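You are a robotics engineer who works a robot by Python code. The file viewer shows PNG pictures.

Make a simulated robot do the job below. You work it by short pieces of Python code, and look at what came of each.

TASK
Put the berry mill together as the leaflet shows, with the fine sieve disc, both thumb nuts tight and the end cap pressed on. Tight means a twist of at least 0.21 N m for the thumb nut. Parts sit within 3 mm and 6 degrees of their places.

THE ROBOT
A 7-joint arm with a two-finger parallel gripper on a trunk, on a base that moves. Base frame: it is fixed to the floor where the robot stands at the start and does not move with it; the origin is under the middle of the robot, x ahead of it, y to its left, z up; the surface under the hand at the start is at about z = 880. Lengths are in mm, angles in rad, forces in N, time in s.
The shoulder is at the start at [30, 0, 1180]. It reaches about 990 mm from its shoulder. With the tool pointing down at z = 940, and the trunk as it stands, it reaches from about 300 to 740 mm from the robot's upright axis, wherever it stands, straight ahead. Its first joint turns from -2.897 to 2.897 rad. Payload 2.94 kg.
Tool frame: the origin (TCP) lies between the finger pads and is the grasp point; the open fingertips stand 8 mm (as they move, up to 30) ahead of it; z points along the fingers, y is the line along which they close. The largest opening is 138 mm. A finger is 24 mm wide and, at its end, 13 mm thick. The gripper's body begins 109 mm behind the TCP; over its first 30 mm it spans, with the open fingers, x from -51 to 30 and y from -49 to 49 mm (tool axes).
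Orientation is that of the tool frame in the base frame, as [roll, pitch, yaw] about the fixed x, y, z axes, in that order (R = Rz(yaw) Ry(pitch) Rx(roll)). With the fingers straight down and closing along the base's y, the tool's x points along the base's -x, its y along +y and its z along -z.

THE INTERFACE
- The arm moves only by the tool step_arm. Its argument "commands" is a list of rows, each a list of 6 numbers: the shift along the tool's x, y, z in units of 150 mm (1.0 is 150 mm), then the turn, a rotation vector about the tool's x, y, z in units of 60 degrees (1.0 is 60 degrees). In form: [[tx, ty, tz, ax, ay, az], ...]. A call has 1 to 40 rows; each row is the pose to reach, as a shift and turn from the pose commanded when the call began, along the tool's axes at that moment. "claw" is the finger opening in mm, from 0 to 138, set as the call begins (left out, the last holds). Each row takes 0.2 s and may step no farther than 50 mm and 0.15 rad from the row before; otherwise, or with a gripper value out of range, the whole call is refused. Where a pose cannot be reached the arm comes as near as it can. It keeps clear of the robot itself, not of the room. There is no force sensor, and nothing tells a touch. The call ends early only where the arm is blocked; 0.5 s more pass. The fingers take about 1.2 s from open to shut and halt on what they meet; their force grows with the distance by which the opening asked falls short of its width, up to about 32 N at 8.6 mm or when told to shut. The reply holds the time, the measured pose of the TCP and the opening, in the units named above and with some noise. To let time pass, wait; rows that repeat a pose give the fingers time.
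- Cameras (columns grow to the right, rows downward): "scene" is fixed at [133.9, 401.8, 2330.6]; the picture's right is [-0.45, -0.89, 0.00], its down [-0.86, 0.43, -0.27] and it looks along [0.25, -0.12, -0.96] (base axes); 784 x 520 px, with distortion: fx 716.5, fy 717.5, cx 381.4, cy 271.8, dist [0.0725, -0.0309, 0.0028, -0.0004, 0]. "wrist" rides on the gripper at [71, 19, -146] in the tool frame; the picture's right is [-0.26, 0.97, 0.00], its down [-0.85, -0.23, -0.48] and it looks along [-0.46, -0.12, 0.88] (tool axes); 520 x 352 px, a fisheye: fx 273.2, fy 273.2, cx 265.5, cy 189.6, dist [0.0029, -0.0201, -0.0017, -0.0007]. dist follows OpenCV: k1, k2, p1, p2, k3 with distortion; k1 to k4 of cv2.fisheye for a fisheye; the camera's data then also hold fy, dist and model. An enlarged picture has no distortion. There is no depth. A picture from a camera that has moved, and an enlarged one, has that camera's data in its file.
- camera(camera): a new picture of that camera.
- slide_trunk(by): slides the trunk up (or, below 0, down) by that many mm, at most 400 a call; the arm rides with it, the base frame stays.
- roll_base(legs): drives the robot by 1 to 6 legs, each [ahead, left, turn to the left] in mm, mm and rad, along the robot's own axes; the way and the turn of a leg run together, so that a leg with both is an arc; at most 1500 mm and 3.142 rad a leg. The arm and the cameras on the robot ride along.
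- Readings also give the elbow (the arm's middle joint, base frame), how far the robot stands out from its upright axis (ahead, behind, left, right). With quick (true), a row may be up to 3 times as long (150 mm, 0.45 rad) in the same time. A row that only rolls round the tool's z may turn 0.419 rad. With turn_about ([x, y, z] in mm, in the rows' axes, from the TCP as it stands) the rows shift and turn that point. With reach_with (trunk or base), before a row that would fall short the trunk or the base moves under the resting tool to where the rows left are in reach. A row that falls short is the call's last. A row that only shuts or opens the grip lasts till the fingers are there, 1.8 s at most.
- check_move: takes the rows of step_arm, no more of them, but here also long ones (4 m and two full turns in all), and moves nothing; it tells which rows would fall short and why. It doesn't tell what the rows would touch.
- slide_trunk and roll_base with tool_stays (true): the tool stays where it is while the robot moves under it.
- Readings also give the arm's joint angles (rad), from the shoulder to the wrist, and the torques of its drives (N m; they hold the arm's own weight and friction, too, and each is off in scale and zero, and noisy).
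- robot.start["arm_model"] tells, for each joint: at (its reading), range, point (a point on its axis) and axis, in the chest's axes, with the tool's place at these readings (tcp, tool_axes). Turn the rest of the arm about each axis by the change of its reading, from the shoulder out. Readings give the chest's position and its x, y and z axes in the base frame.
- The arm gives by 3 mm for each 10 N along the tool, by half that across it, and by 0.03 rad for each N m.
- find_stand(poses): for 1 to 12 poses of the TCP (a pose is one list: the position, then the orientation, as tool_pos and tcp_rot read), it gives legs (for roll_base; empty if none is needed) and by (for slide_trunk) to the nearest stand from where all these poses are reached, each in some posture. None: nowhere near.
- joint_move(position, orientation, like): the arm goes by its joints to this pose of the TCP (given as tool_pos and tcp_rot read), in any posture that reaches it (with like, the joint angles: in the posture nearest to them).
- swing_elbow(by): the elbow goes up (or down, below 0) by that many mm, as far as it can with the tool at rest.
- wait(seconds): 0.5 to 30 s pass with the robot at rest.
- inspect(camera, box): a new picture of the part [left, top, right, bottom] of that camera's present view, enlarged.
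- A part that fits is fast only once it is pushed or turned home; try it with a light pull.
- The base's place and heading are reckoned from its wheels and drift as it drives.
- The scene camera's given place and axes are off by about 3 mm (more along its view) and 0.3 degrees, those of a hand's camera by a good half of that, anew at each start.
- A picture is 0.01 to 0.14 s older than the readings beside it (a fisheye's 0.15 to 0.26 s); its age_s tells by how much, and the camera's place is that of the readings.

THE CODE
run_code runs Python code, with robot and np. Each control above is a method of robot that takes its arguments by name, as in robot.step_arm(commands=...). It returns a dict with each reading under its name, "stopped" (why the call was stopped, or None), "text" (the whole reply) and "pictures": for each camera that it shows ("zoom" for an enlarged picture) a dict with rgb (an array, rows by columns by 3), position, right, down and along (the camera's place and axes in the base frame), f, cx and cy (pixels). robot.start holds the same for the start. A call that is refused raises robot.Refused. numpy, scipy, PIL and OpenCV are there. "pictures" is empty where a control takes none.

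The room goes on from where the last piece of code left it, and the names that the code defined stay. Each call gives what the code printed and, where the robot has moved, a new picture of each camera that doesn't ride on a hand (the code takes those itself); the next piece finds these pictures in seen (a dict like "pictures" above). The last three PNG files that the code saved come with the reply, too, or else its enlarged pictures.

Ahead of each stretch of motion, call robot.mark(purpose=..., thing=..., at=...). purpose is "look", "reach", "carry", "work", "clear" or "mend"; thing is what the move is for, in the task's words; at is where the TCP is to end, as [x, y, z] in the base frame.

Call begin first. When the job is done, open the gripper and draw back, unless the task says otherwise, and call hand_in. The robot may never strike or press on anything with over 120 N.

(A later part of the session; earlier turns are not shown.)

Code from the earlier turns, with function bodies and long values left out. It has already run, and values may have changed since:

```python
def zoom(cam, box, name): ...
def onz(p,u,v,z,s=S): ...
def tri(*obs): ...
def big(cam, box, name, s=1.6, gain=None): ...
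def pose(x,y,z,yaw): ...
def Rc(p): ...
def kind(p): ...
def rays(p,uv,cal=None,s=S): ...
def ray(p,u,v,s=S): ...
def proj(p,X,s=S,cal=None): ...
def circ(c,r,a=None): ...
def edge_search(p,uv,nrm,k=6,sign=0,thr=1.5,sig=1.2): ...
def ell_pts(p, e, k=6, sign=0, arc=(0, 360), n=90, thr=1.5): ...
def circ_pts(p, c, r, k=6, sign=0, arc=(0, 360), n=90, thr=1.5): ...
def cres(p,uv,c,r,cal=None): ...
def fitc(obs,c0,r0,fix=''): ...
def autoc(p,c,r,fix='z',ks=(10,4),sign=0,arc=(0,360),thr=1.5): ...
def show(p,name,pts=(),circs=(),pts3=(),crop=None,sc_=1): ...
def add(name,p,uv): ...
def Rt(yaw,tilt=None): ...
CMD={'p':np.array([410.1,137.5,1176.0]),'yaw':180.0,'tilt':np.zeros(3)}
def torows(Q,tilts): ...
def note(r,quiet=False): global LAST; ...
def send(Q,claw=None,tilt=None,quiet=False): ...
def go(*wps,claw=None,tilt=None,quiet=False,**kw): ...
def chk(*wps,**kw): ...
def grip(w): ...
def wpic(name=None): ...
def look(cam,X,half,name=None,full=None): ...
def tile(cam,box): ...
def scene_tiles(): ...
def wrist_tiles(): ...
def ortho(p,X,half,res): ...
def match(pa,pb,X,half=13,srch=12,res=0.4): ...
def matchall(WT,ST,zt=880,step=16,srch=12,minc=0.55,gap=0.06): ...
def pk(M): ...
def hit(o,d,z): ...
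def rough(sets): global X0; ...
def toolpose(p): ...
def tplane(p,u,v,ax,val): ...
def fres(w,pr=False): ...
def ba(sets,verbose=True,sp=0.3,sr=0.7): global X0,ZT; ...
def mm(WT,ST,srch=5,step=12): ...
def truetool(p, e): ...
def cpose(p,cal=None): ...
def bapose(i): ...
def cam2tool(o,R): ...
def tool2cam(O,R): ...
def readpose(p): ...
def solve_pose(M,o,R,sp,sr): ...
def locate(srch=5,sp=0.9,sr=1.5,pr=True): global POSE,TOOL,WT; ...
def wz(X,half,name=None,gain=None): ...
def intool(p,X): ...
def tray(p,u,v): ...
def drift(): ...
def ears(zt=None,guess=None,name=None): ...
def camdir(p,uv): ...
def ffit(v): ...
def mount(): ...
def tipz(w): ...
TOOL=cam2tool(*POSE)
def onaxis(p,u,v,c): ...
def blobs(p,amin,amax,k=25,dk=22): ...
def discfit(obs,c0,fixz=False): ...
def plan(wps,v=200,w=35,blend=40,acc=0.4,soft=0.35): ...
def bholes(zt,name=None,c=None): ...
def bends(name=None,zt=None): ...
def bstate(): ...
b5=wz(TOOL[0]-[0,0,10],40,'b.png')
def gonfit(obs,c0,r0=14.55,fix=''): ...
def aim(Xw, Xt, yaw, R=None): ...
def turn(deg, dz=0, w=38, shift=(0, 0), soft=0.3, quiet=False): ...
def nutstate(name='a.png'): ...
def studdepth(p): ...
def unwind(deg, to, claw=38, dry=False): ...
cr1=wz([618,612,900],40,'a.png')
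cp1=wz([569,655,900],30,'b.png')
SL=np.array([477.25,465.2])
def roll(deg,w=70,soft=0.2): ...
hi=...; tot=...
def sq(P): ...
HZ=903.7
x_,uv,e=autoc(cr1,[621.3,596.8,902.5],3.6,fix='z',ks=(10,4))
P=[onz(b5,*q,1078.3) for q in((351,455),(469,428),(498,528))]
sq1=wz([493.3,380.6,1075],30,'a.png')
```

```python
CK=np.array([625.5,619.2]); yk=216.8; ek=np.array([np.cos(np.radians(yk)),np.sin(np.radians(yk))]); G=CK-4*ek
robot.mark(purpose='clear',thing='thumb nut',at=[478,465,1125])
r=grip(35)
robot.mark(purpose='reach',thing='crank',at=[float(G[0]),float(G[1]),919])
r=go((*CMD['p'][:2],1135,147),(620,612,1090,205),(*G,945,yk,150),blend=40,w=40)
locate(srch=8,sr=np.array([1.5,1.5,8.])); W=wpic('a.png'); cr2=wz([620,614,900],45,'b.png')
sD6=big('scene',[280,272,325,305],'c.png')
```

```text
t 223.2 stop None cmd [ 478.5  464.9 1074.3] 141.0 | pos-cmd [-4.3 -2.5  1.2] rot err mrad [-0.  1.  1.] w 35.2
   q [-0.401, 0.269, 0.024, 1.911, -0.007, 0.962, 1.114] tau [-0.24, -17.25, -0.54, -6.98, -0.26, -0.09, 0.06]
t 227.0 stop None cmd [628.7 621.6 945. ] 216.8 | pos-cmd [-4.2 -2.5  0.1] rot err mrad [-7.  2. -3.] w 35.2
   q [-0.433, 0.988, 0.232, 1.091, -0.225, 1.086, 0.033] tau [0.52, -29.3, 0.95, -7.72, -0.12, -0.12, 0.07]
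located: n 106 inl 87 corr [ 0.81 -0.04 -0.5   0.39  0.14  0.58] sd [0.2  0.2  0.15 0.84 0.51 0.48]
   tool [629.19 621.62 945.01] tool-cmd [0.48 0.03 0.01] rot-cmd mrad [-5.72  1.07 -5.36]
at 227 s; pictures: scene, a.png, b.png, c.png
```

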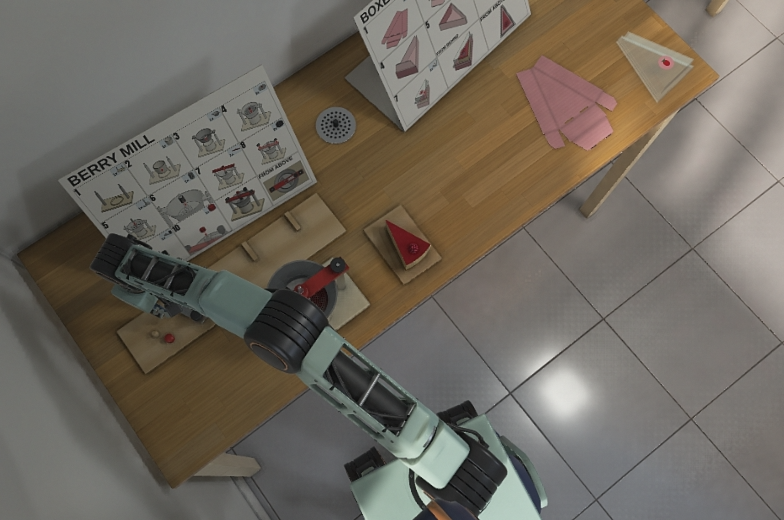

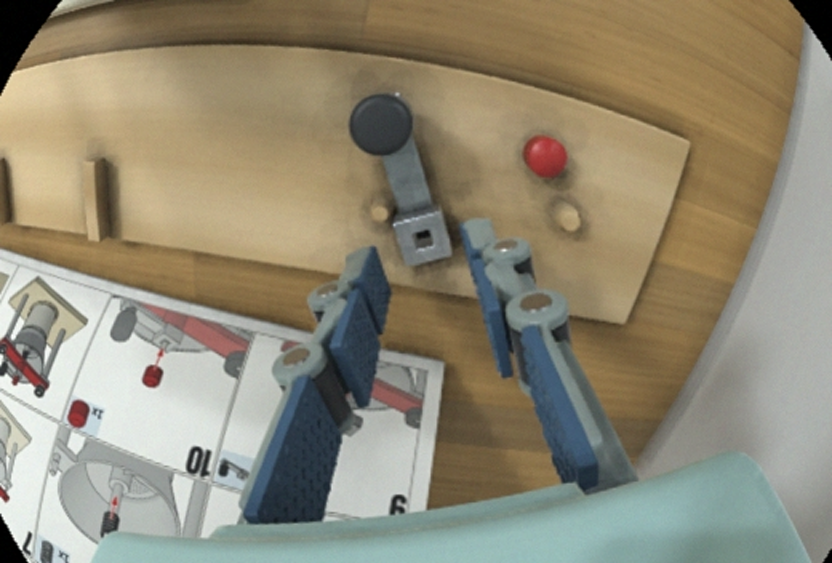

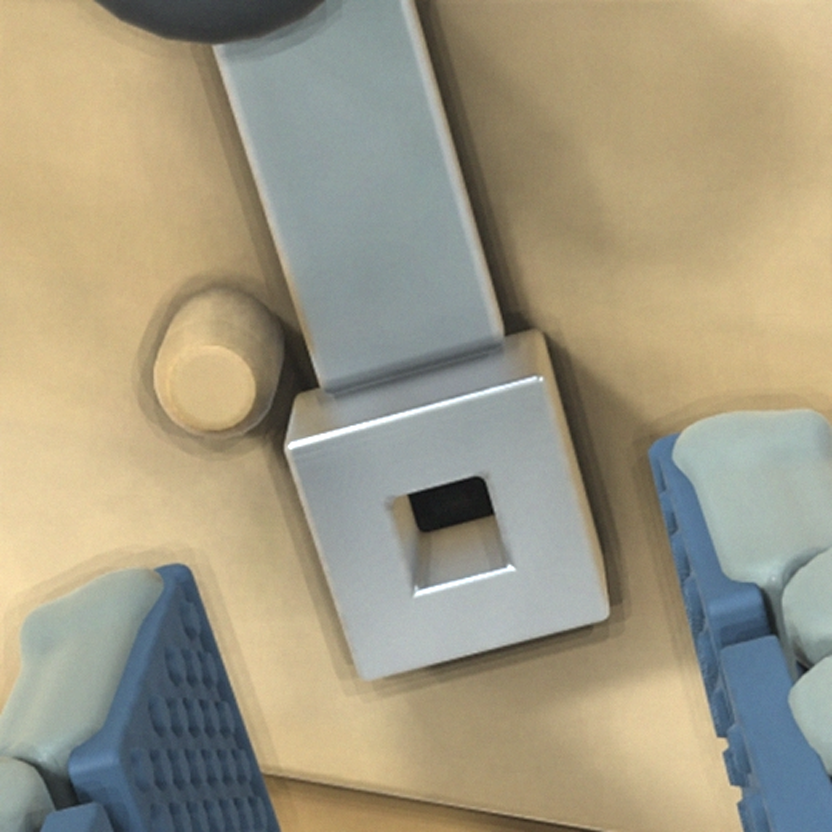

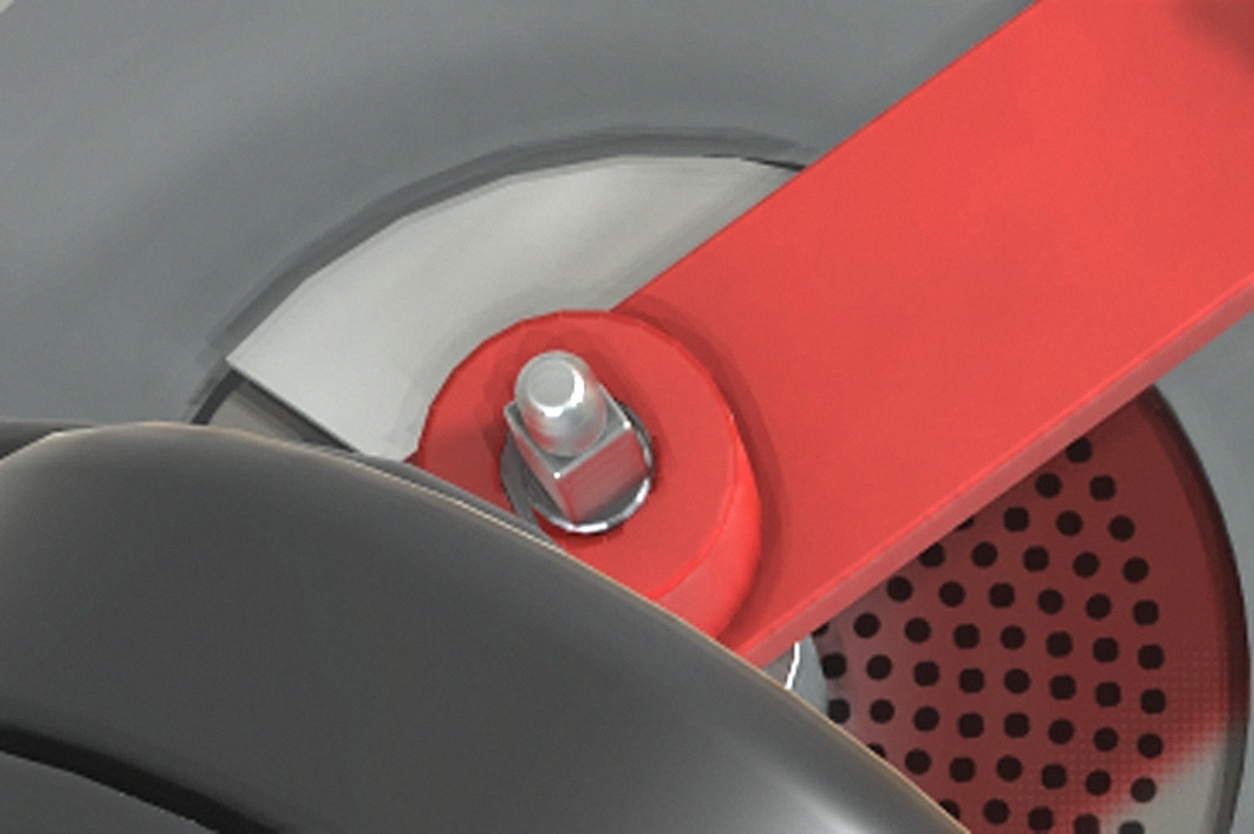

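```python
hb=sq([onz(cr2,*q,HZ) for q in((285,446),(545,374),(608,619),(364,681))]); print('hub',hb)
print('hole',sq([onz(cr2,*q,HZ) for q in((389,497),(489,474),(515,569),(414,595))]))
print('peg',intool(cr2,onz(cr2,208,388,902.5)))
print('shaft tip',onz(sD6,551,384,1086.6),'square',sq([onz(sD6,*q,1078.3) for q in((503,410),(557,477),(632,424),(578,357))]))
sh=ell_pts(sD6,[(522,500),(550,525),(585,535),(622,523),(647,495),(653,462),(580,400)],k=4,arc=(-10,130),sign=-1)
print('shoulder',fitc([(sD6,sh)],[493.3,380.5,1064.5],5.05,'zr'))
dp,dy,e=drift()
G=hb[0][:2]-4*ek; T=np.r_[G,919.5]-dp+[0,0,0.4]
robot.mark(purpose='reach',thing='crank',at=[float(v) for v in T])
r=go((*T,180+hb[2].mean()-dy),v=40,tilt=[0.004,-0.003,0])
r=grip(12)
locate(); cr3=wz([620,614,900],45,'a.png'); cr3k=wz([580,585,929],45,'b.png')
```

```text
hub (array([625.62, 619.35, 903.7 ]), array([21.68, 21.61, 21.27, 21.46]), array([37.3 , 36.41, 36.88, 37.51]))
hole (array([625.66, 619.48, 903.7 ]), array([8.37, 8.47, 8.69, 8.75]), array([34.96, 36.39, 36.83, 34.28]))
peg [ 20.63 -15.17  42.61]
shaft tip [ 493.5   380.26 1086.6 ] square (array([ 493.05,  380.11, 1078.3 ]), array([6.57, 6.75, 6.58, 6.76]), array([12.28,  9.97, 12.22, 10.02]))
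shoulder (array([ 492.99,  380.34, 1064.5 ,    5.05]), 0.03, 33)
t 228.7 stop None cmd [628.34 621.72 919.89] 217.3 | pos-cmd [-5.94 -2.92 -0.59] rot err mrad [-1. -4. -3.] w 35.2
   q [-0.431, 1.018, 0.23, 1.112, -0.229, 1.03, 0.028] tau [0.53, -29.49, 1.09, -7.84, -0.17, -0.09, -0.01]
t 229.5 stop None cmd [628.34 621.72 919.89] 217.3 | pos-cmd [-5.84 -2.92 -0.59] rot err mrad [-1. -4. -3.] w 22.1
   q [-0.431, 1.018, 0.23, 1.112, -0.229, 1.03, 0.028] tau [-0.07, -28.92, 0.9, -7.7, -0.19, 0.11, 0.09]
located: n 88 inl 75 corr [ 0.47 -0.08  0.79  1.39 -0.7  -0.4 ] sd [0.27 0.18 0.17 0.84 0.73 0.69]
   tool [629.36 621.36 919.58] tool-cmd [ 1.03 -0.36 -0.31] rot-cmd mrad [-0.4  -2.62 -6.49]
at 230 s; pictures: scene, a.png, b.png
```

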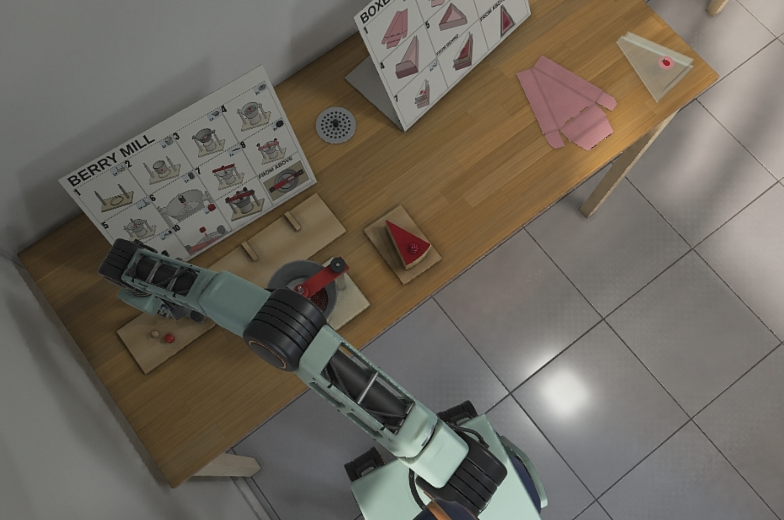

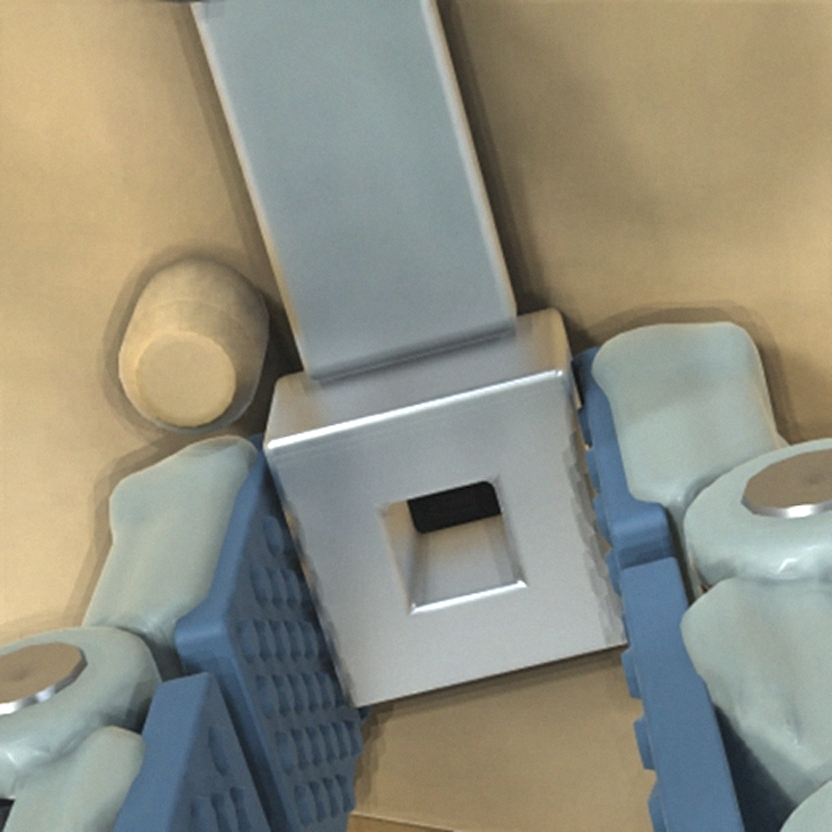

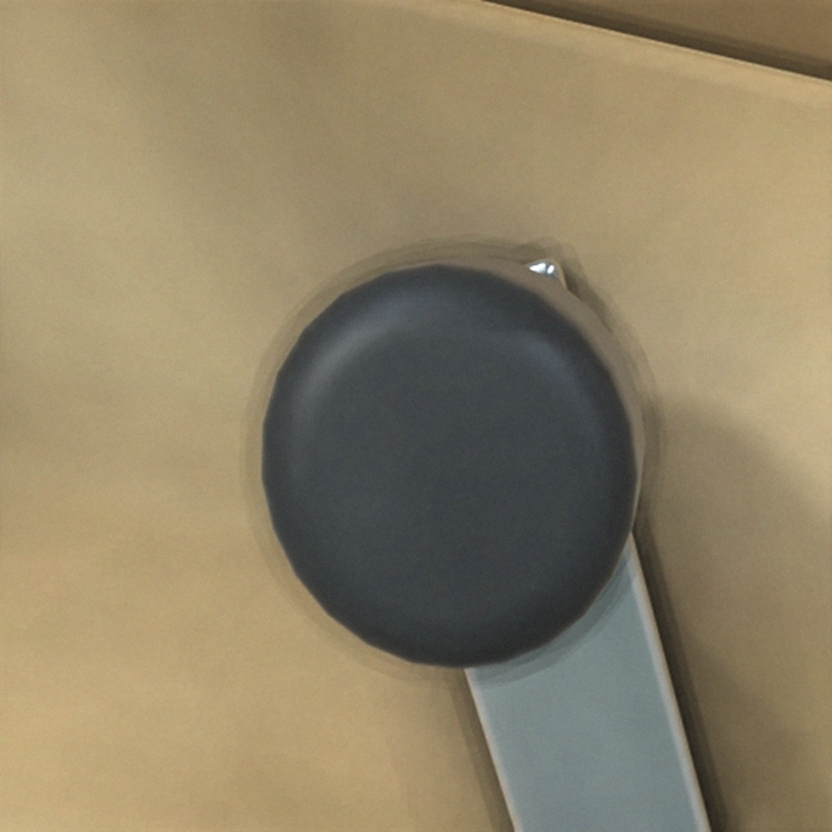

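```python
hb=sq([onz(cr3,*q,HZ) for q in((265,446),(568,370),(627,645),(355,708))]); ho=sq([onz(cr3,*q,HZ) for q in((379,506),(498,475),(527,584),(409,613))]); print(hb,ho)
KT=intool(cr3,(hb[0]+ho[0])/2); KB=intool(cr3,(hb[0]+ho[0])/2-[0,0,14]); print(KT,KB)
offy=(180+hb[2].mean())-(CMD['yaw']+drift()[1]); print('crank vs tool yaw',offy)
SH=np.array([493.05,380.35]); yw=280.7-offy+0.25
T=aim([*SH,1091.5],KB,yw)+[0.7,-0.7,-0.7]
robot.mark(purpose='carry',thing='crank',at=[float(T[0]),float(T[1]),1095])
r=go((*CMD['p'][:2],1000,CMD['yaw']),(590,560,1150,235),(T[0],T[1],1155,yw),(*T,yw,60),blend=50,v=180,tilt=[0.004,-0.005,0])
locate(); print('hole bottom',TOOL[0]+TOOL[1]@KB,'top',TOOL[0]+TOOL[1]@KT)
cr4=wz(TOOL[0]+TOOL[1]@np.array([11,0,20]),45,'a.png'); print(proj(cr4,TOOL[0]+TOOL[1]@KT),proj(cr3,(hb[0]+ho[0])/2))
cr4k=wz(TOOL[0]+TOOL[1]@intool(cr3,[580,585,929]),45,'b.png')
```

```text
(array([625.94, 618.98, 903.7 ]), array([21.83, 21.55, 20.67, 21.46]), array([36.59, 34.48, 36.35, 37.58])) (array([625.86, 618.91, 903.7 ]), array([8.75, 8.68, 8.85, 8.61]), array([37.41, 36.09, 36.93, 35.44]))
[ 4.33  0.16 15.85] [ 4.42  0.17 29.85]
crank vs tool yaw -0.7115186051333069
t 233.7 stop None cmd [ 493.02  384.02 1120.65] 281.7 | pos-cmd [-4.22 -2.32  0.95] rot err mrad [-2.  1.  1.] w 22.1
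   q [0.152, 0.194, 0.433, 1.888, -0.091, 1.075, -1.456] tau [-0.05, -14.38, 0.11, -8.16, -0.26, 0.17, 0.1]
located: n 388 inl 336 corr [-0.37 -0.05 -1.01  0.41 -0.26 -1.25] sd [0.09 0.08 0.05 0.12 0.22 0.07]
   tool [ 491.94  384.91 1120.53] tool-cmd [-1.08  0.9  -0.12] rot-cmd mrad [-1.16  0.06 -1.85]
hole bottom [ 492.81  380.63 1090.67] top [ 492.73  380.68 1104.67]
[[443.38 535.87]] [[453.49 545.8 ]]
at 234 s; pictures: scene, a.png, b.png
```

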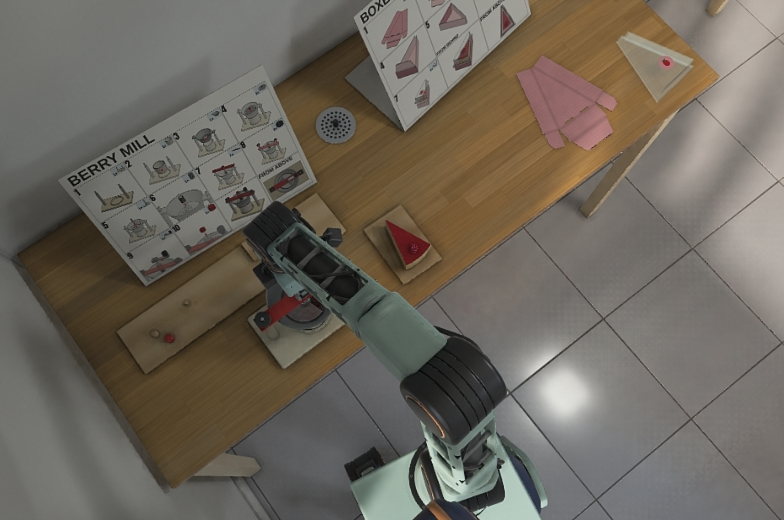

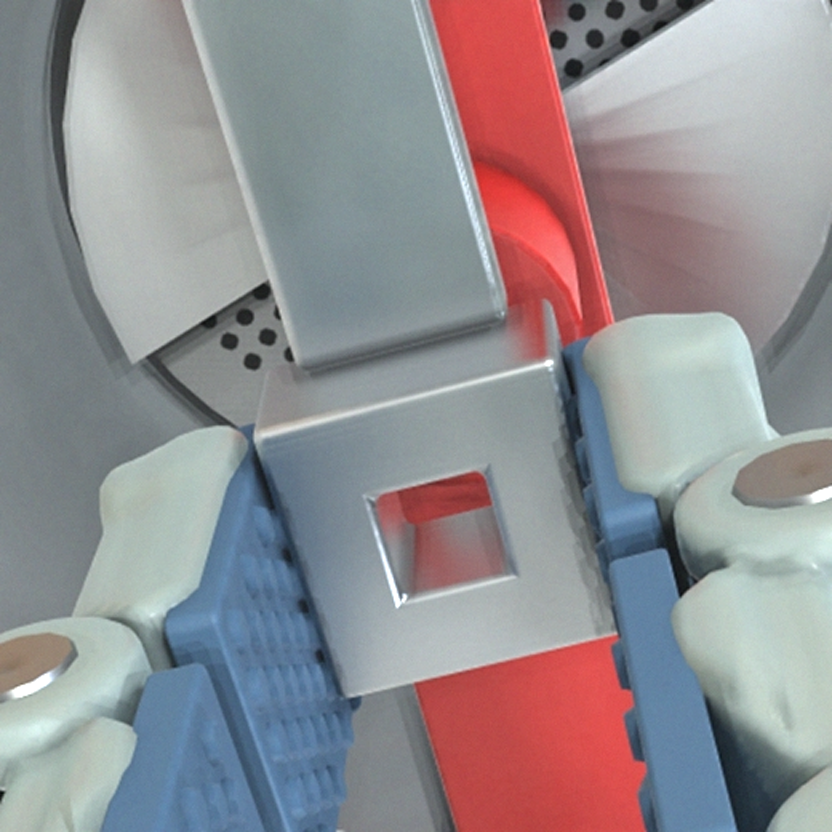

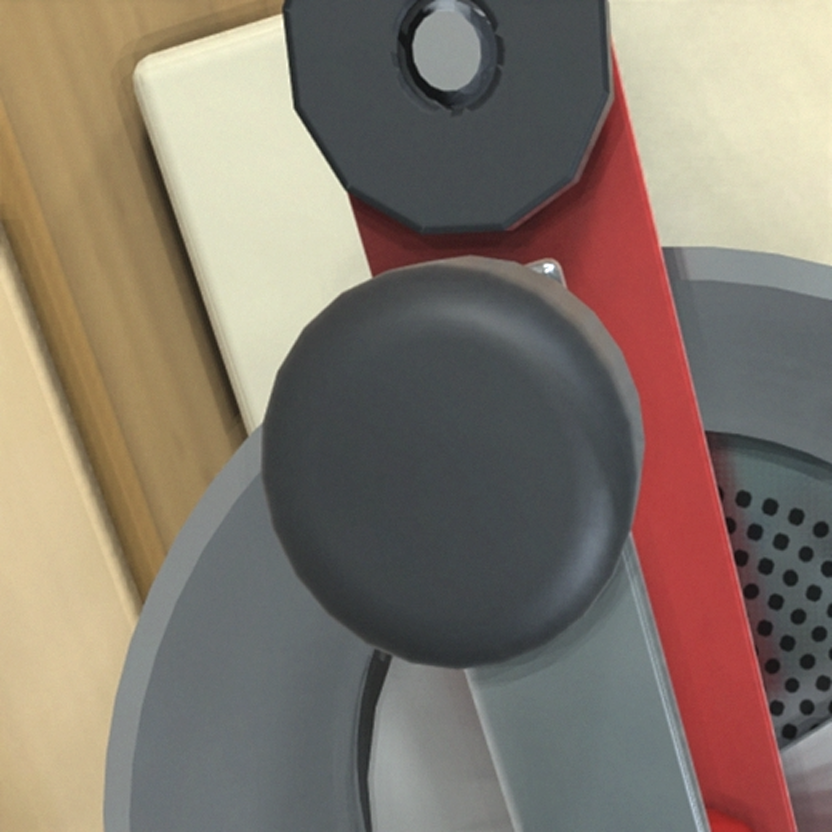

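```python
xy=CMD['p'][:2]+[0.2,-0.25]
r=go((*xy,1118.5,CMD['yaw']-0.3,10),(*xy,1109.8,CMD['yaw']-0.3,14),blend=1)
locate(); print('hole bottom',TOOL[0]+TOOL[1]@KB,'top',TOOL[0]+TOOL[1]@KT)
cr5=wz(TOOL[0]+TOOL[1]@np.array([11,0,20]),45,'a.png'); print(proj(cr5,[*SH,1086.6]))
```

```text
t 235.4 stop None cmd [ 493.22  383.77 1109.8 ] 281.4 | pos-cmd [-4.42 -1.97  1.2 ] rot err mrad [-2.  1. -2.] w 22.1
   q [0.15, 0.204, 0.429, 1.908, -0.096, 1.045, -1.443] tau [0.02, -15.21, 0.45, -6.95, -0.22, -0.09, 0.07]
located: n 386 inl 323 corr [ 0.54  0.05 -0.24  1.07  1.71 -1.3 ] sd [0.1  0.08 0.05 0.12 0.22 0.07]
   tool [ 492.2   384.53 1110.23] tool-cmd [-1.02  0.77  0.43] rot-cmd mrad [-0.66  1.16 -6.05]
hole bottom [ 492.99  380.26 1080.36] top [ 492.93  380.31 1094.36]
[[442.97 494.88]]
at 235 s; pictures: scene, a.png
```

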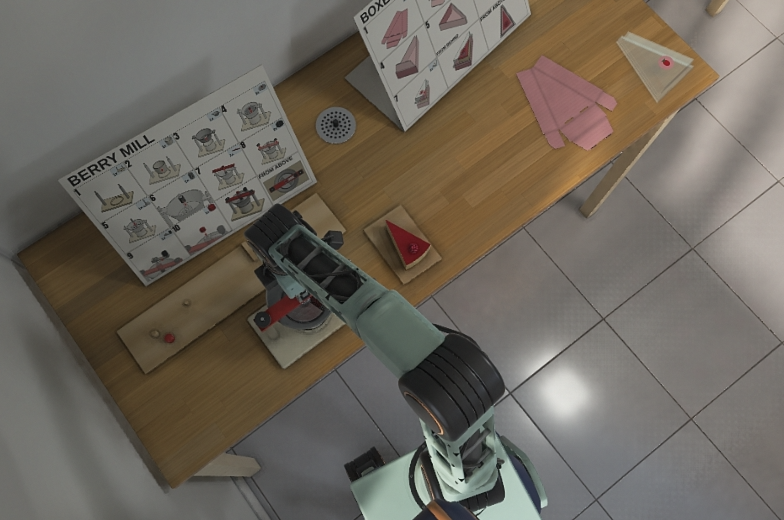

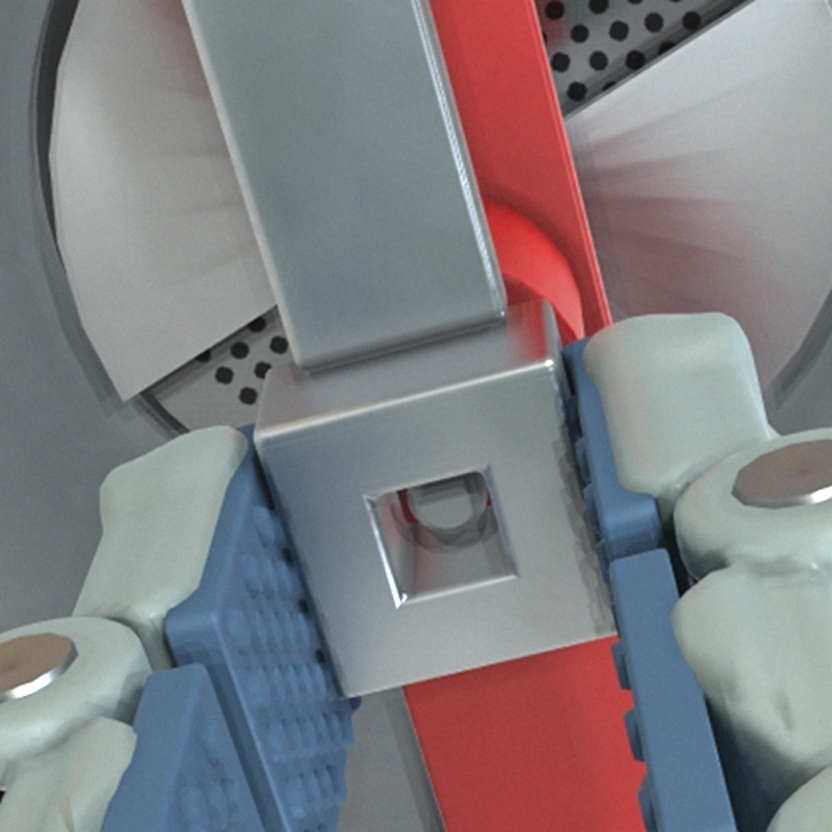

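```python
xy=CMD['p'][:2]+[0.0,0.0]
r=go((*xy,1104,CMD['yaw']),v=10,soft=0.2)
if r['tool_pos'][2]-CMD['p'][2]<2.4 and r['joint torques'][1]<-13:
    r=go((*xy,1098,CMD['yaw'],16),(*xy,1093.8,CMD['yaw'],9),blend=1)
locate(); print('hole bottom',TOOL[0]+TOOL[1]@KB,'top',TOOL[0]+TOOL[1]@KT)
cr6=wz(TOOL[0]+TOOL[1]@np.array([11,0,20]),45,'a.png'); print(proj(cr6,[*SH,1086.6]))
```

```text
t 236.7 stop None cmd [ 493.22  383.77 1104.  ] 281.4 | pos-cmd [-4.32 -1.37  1.3 ] rot err mrad [-2.  1. -2.] w 22.1
   q [0.147, 0.213, 0.429, 1.915, -0.101, 1.03, -1.438] tau [-0.46, -14.95, 0.03, -7.47, -0.28, -0.08, 0.11]
t 238.4 stop None cmd [ 493.22  383.77 1093.8 ] 281.4 | pos-cmd [-4.42 -0.77  1.5 ] rot err mrad [-2. -1. -2.] w 22.1
   q [0.143, 0.225, 0.428, 1.929, -0.108, 1.004, -1.431] tau [0.25, -15.12, -0.03, -7.37, -0.25, 0.09, 0.07]
located: n 352 inl 292 corr [ 0.38  0.11 -1.4   0.34 -0.34 -1.36] sd [0.09 0.08 0.05 0.13 0.21 0.08]
   tool [ 492.63  384.87 1094.31] tool-cmd [-0.59  1.1   0.51] rot-cmd mrad [-0.18  1.01 -5.79]
hole bottom [ 493.43  380.61 1064.44] top [ 493.37  380.65 1078.44]
[[446.36 579.1 ]]
at 238 s; pictures: scene, a.png
```

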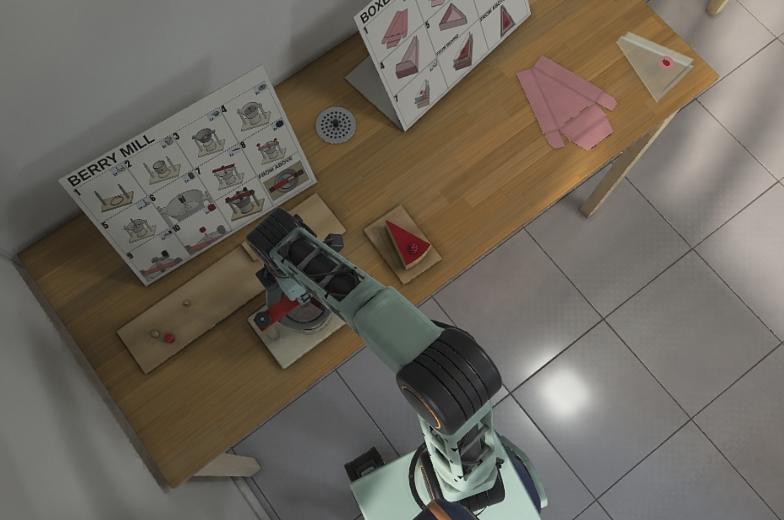

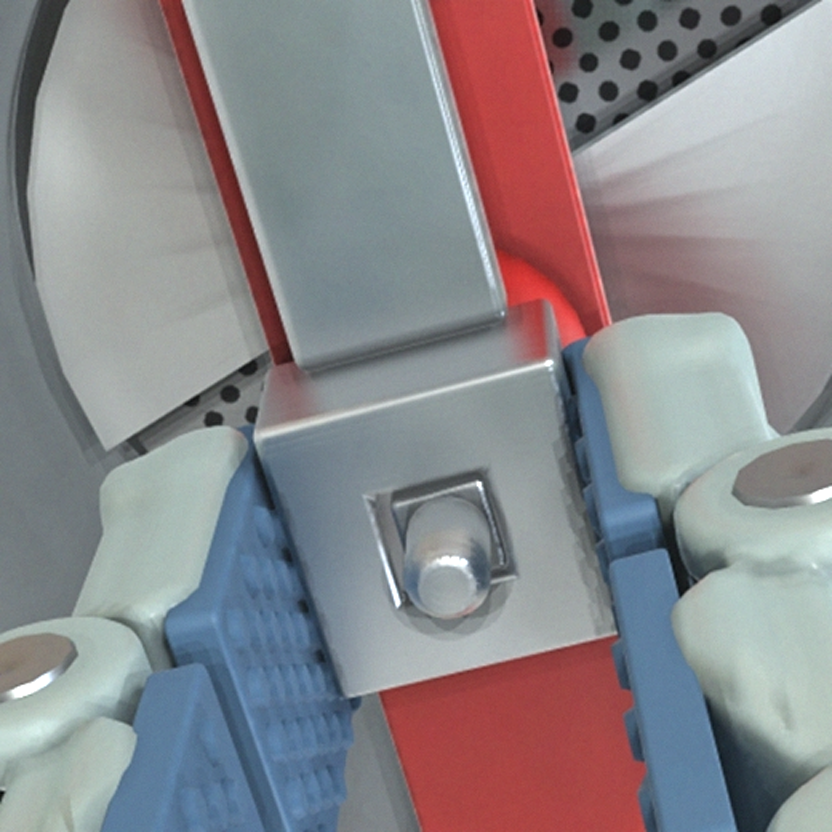

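```python
x_,uv,e=autoc(cp1,[569.2,655.2,900.5],8.9,fix='z',ks=(16,5),arc=(-50,170)); print('cap rim',x_,e); CP=x_[:2].copy()
x2,uv,e=autoc(cp1,[*CP,902],5,fix='z',ks=(12,4),thr=0.5); print('cap crown',x2,e)
robot.mark(purpose='clear',thing='crank',at=[493,384,1135])
r=grip(30)
locate(); cr7=wz(TOOL[0]+TOOL[1]@np.array([8,0,15]),30,'a.png')
robot.mark(purpose='reach',thing='end cap',at=[float(CP[0]),float(CP[1]),919])
r=go((*CMD['p'][:2],1165,279),(562,645,1110,254),(CP[0]-0.3,CP[1]-0.3,942,250,150),blend=40,tilt=[0.004,-0.003,0])
locate(srch=8,sr=np.array([1.5,1.5,8.])); cp2=wz([*CP,897],36,'b.png')
sD7=big('scene',[275,252,350,310],'c.png')
```

```text
cap rim [569.47 656.08 900.5    9.02] 0.024
cap crown [569.34 656.3  902.     5.07] 0.026
t 239.0 stop None cmd [ 493.22  383.77 1093.8 ] 281.4 | pos-cmd [-4.32 -0.87  0.1 ] rot err mrad [ 0. -1. -2.] w 29.4
   q [0.143, 0.227, 0.428, 1.93, -0.108, 1.002, -1.431] tau [0.1, -15.32, 0.34, -7.5, -0.24, 0.05, 0.09]
located: n 356 inl 299 corr [ 0.73  0.89  0.01  2.02 -0.11 -1.63] sd [0.11 0.1  0.07 0.18 0.31 0.09]
   tool [ 492.78  385.05 1093.31] tool-cmd [-0.44  1.28 -0.49] rot-cmd mrad [-0.1   1.85 -5.9 ]
t 243.0 stop None cmd [569.17 655.78 942.  ] 250.0 | pos-cmd [-4.67 -2.88 -0.1 ] rot err mrad [-3.  4. -0.] w 29.4
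   q [-0.457, 0.918, 0.328, 1.267, -0.305, 1.004, -0.391] tau [0.35, -27.38, 1.18, -6.91, -0.21, 0.07, -0.02]
located: n 162 inl 148 corr [ 0.09 -0.14 -1.35  0.87  1.47 -1.4 ] sd [0.09 0.12 0.07 0.51 0.21 0.2 ]
   tool [569.07 656.14 940.97] tool-cmd [-0.1   0.36 -1.03] rot-cmd mrad [-2.48  4.49 -2.2 ]
at 243 s; pictures: scene, a.png, b.png, c.png
```

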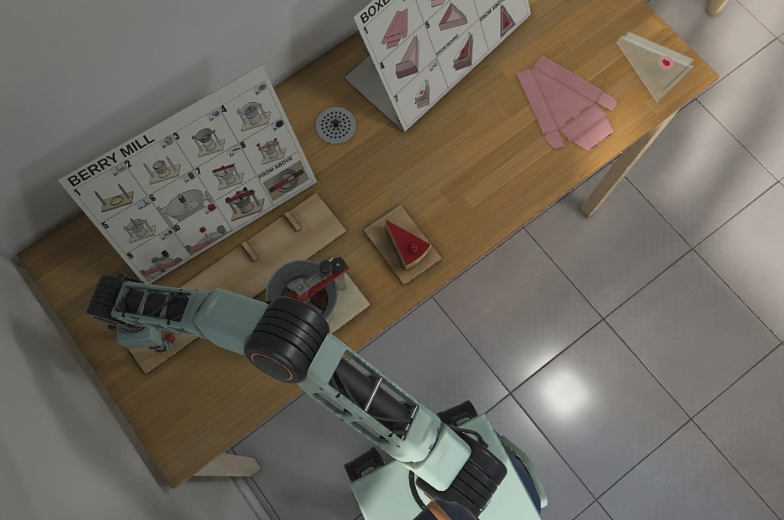

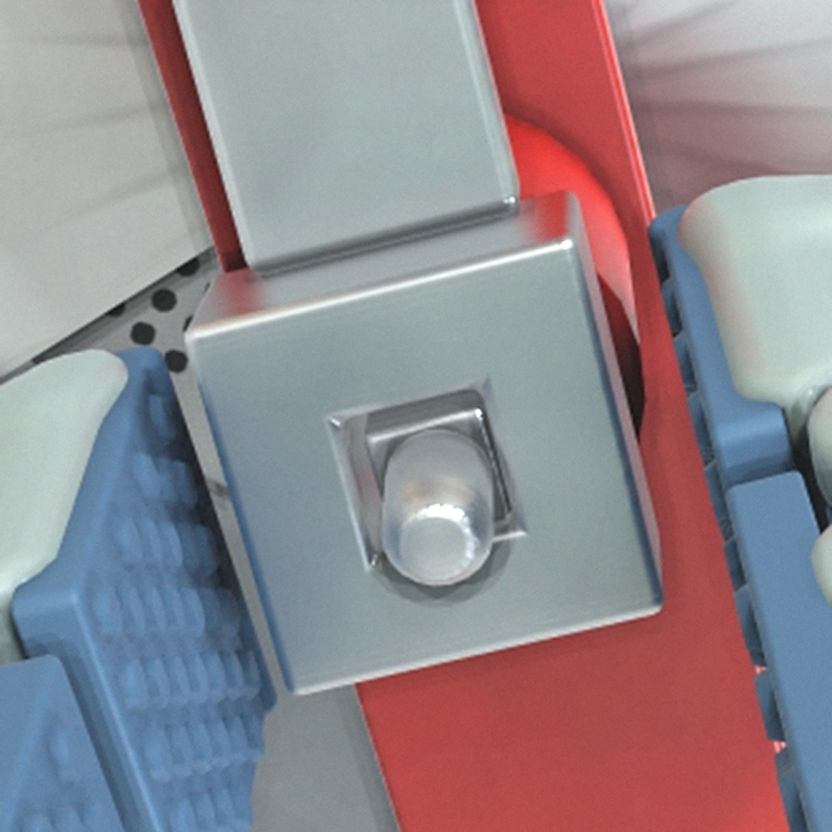

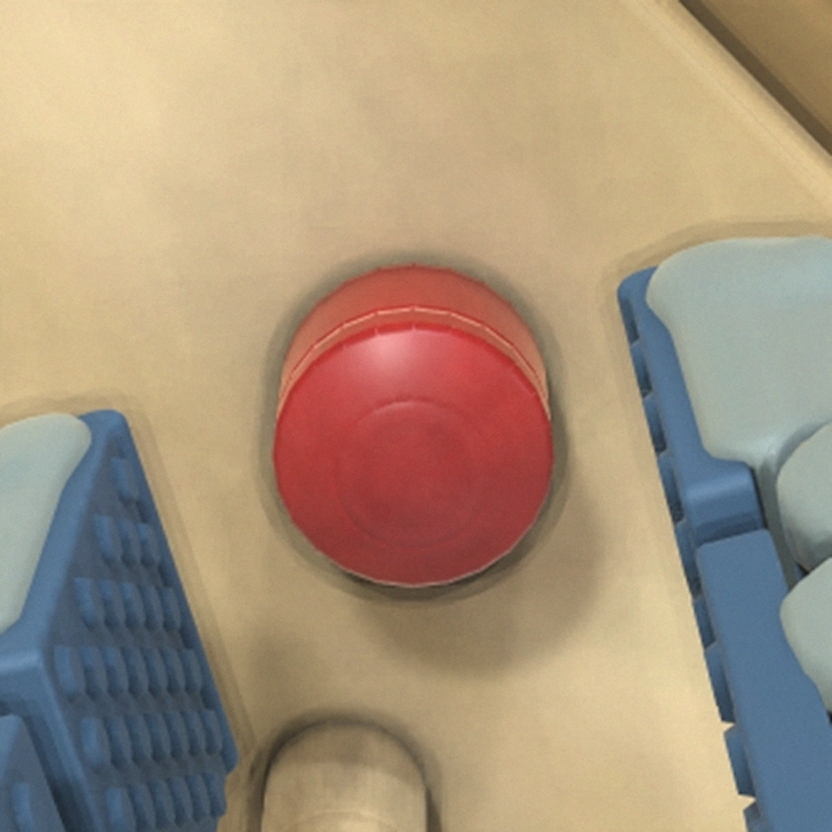

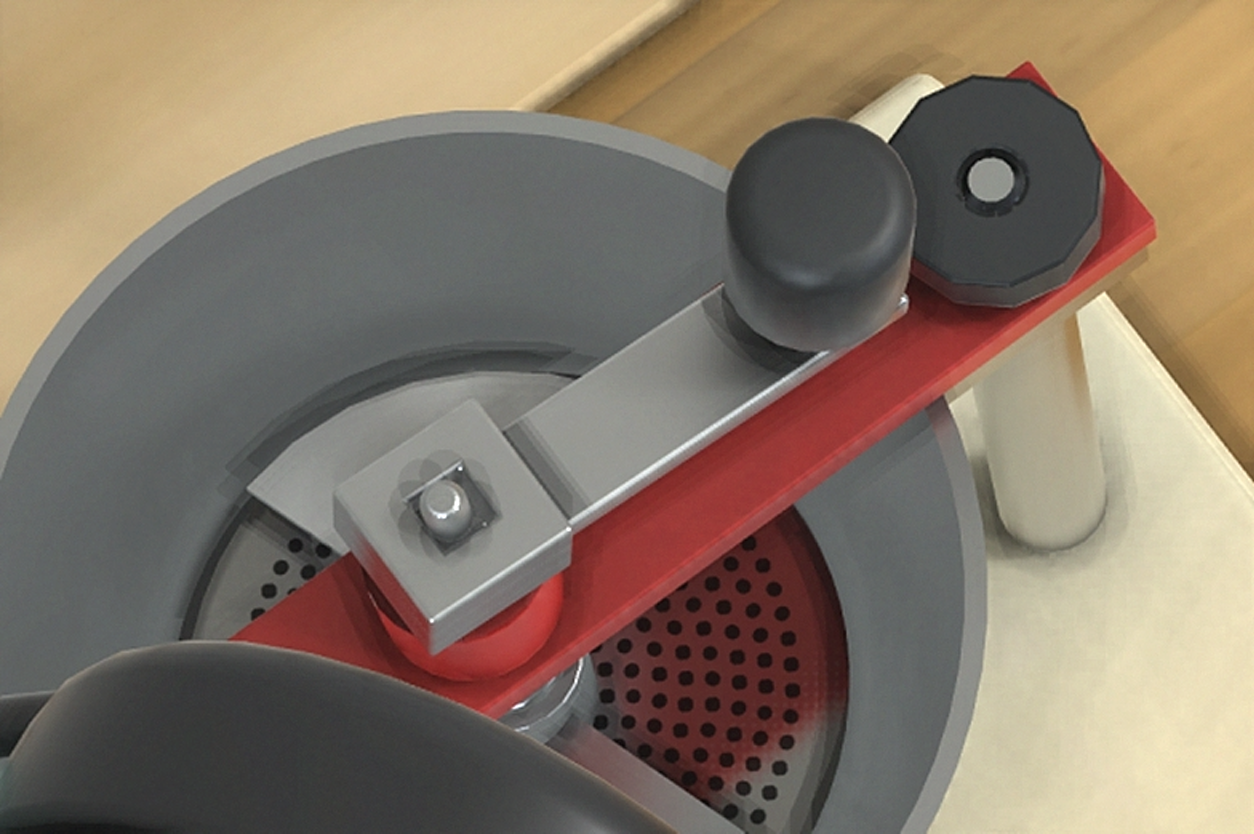

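```python
TIP=tri((cr7,437,545),(sD7,441,497)); print('tip',TIP)
for a,b in (((190,334),(474,397)),((572,242),(570,527)),((663,610),(430,622)),((292,694),(334,490))): print('hub corner',tri((cr7,*a),(sD7,*b)))
u1_=circ_pts(cp1,[*CP,900.5],9.0,k=4,arc=(-50,170)); u2_=circ_pts(cp2,[*CP,900.5],9.0,k=12,arc=(0,180))
CF=fitc([(cp1,u1_),(cp2,u2_)],[*CP,900.5],9); print('cap rim',CF)
print('crown',tri((cp1,407,461),(cp2,411,474)),'base z',fitc([(cp2,ell_pts(cp2,[(282,375),(310,307),(360,273),(413,265),(470,277),(520,311),(545,370),(413,520)],k=4,arc=(200,340)))],[*CF[0][:2],889.7],9,'xy'))
dp,dy,e=drift(); dp[2]=-0.6
T=np.r_[CF[0][:2],919.4]-dp
robot.mark(purpose='reach',thing='end cap',at=[float(v) for v in T])
r=go((*T,250),v=40,tilt=[0.002,-0.004,0])
r=grip(9)
locate(); cp3=wz([*CP,897],36,'a.png')
```

```text
tip (array([ 493.43,  379.61, 1089.25]), [0.13, 0.13])
hub corner (array([ 506.  ,  370.28, 1080.48]), [0.04, 0.04])
hub corner (array([ 485.31,  366.69, 1080.19]), [0.02, 0.02])
hub corner (array([ 481.48,  387.6 , 1082.2 ]), [0.05, 0.05])
hub corner (array([ 502.4 ,  391.19, 1082.5 ]), [0.03, 0.03])
cap rim (array([569.52, 655.94, 902.22,   8.91]), 0.032, 99)
crown (array([569.44, 655.61, 905.62]), [0.02, 0.02]) base z (array([569.52, 655.94, 890.16,   8.87]), 0.051, 34)
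t 244.5 stop None cmd [569.62 655.58 920.  ] 250.0 | pos-cmd [-5.02 -2.68  0.6 ] rot err mrad [-1.  5.  2.] w 29.4
   q [-0.461, 0.949, 0.319, 1.272, -0.312, 0.967, -0.387] tau [0.06, -28.14, 1.76, -7.02, -0.19, -0.09, 0.08]
t 245.3 stop None cmd [569.62 655.58 920.  ] 250.0 | pos-cmd [-5.12 -2.78  0.6 ] rot err mrad [-1.  5.  2.] w 18.2
   q [-0.461, 0.949, 0.319, 1.272, -0.312, 0.967, -0.387] tau [0.31, -27.84, 1.37, -6.81, -0.18, -0.02, 0.0]
located: n 125 inl 90 corr [ 0.83  0.27 -0.03 -0.58  0.4  -1.87] sd [0.1  0.13 0.08 0.6  0.22 0.26]
   tool [570.07 656.04 919.61] tool-cmd [ 0.45  0.46 -0.39] rot-cmd mrad [-0.76  4.85 -1.54]
at 245 s; pictures: scene, a.png
```

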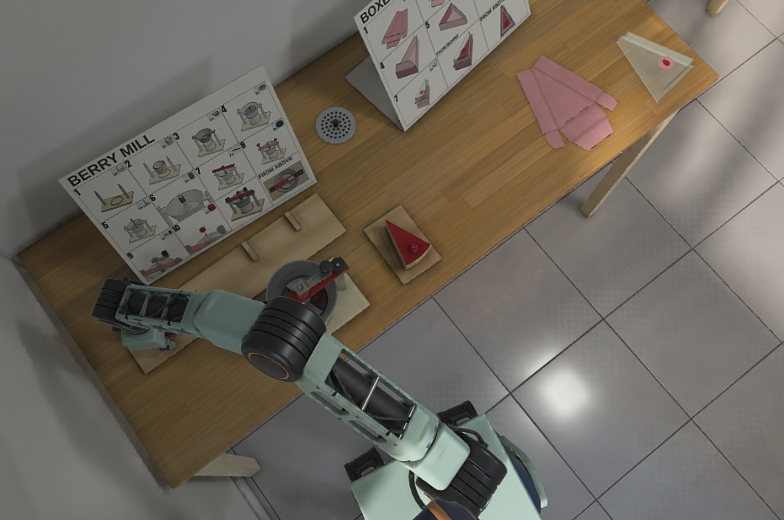

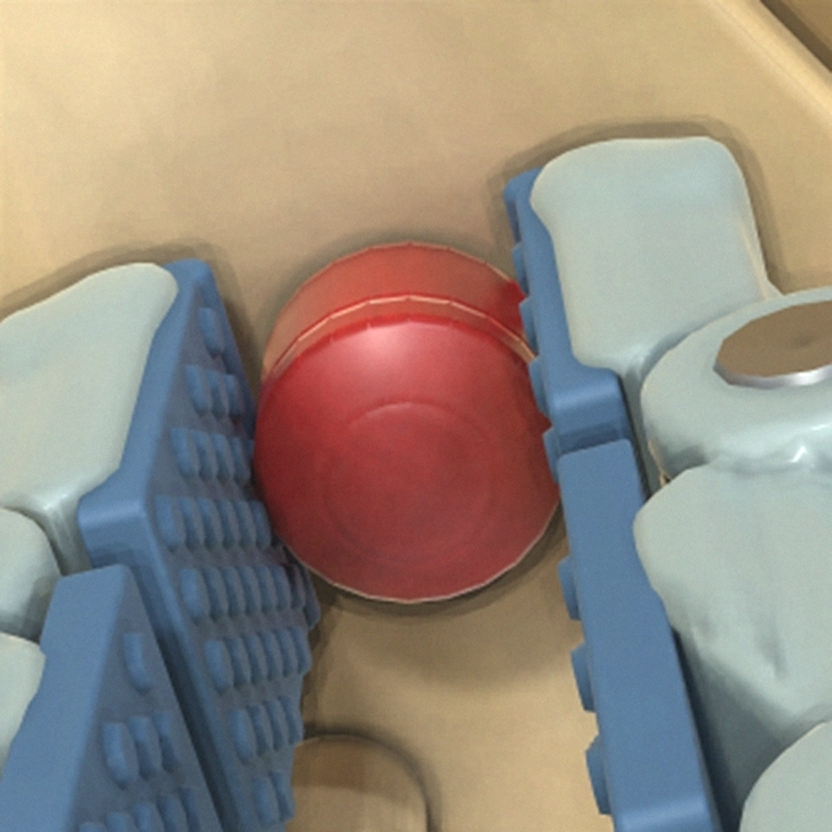

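```python
rim=circ_pts(cp3,[570,656,902.2],8.95,k=10,arc=(40,140)); f=fitc([(cp3,rim)],[570,656,902.2],8.95,'zr'); print(f)
bs=ell_pts(cp3,[(263,365),(290,300),(345,255),(410,242),(470,252),(510,277),(555,380),(410,520)],k=4,arc=(205,310)); f2_=fitc([(cp3,bs)],[570,656,890],8.9,'zr'); print(f2_)
CT=intool(cp3,f[0][:3]); CB=intool(cp3,np.r_[f2_[0][:2],889.7]); print(CT,CB)
print('scene tip',onz(sD7,441,497,1086.6),'wrist tip',onz(cr7,437,545,1086.6),'stud R',onz(sD7,990,180,1058.9))
T=aim([493.6,380.0,1132],CB,250)+[0.8,-0.8,0]
robot.mark(purpose='carry',thing='end cap',at=[493.5,380,1109])
r=go((*CMD['p'][:2],1050,250),(525,500,1175,250),(T[0],T[1],1178,250),(*T,250,50),blend=50,v=190)
locate(); print('cap bottom',TOOL[0]+TOOL[1]@CB)
cp4=wz([493.5,380,1085],32,'a.png'); cp5=wz([503,335,1085],70,'b.png')
```

```text
(array([569.9 , 655.82, 902.2 ,   8.95]), 0.018, 24)
(array([569.96, 655.87, 890.  ,   8.9 ]), 0.05, 25)
[ 0.28  0.06 17.41] [ 0.22  0.01 29.91]
scene tip [ 494.32  379.63 1086.6 ] wrist tip [ 493.43  380.75 1086.6 ] stud R [ 508.75  298.01 1058.9 ]
t 248.9 stop None cmd [ 494.48  379.41 1161.91] 250.0 | pos-cmd [-3.58 -2.11  0.49] rot err mrad [-3.  3.  3.] w 18.2
   q [0.054, 0.15, 0.309, 1.808, -0.051, 1.19, -0.949] tau [0.29, -15.01, -0.04, -8.01, -0.2, -0.03, 0.07]
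located: n 738 inl 625 corr [-1.08 -0.59  0.56  0.88  0.96 -1.15] sd [0.07 0.04 0.04 0.06 0.15 0.04]
   tool [ 494.55  380.17 1162.76] tool-cmd [0.07 0.76 0.85] rot-cmd mrad [-2.57  3.25 -2.12]
cap bottom [ 494.49  379.94 1132.85]
at 249 s; pictures: scene, a.png, b.png
```

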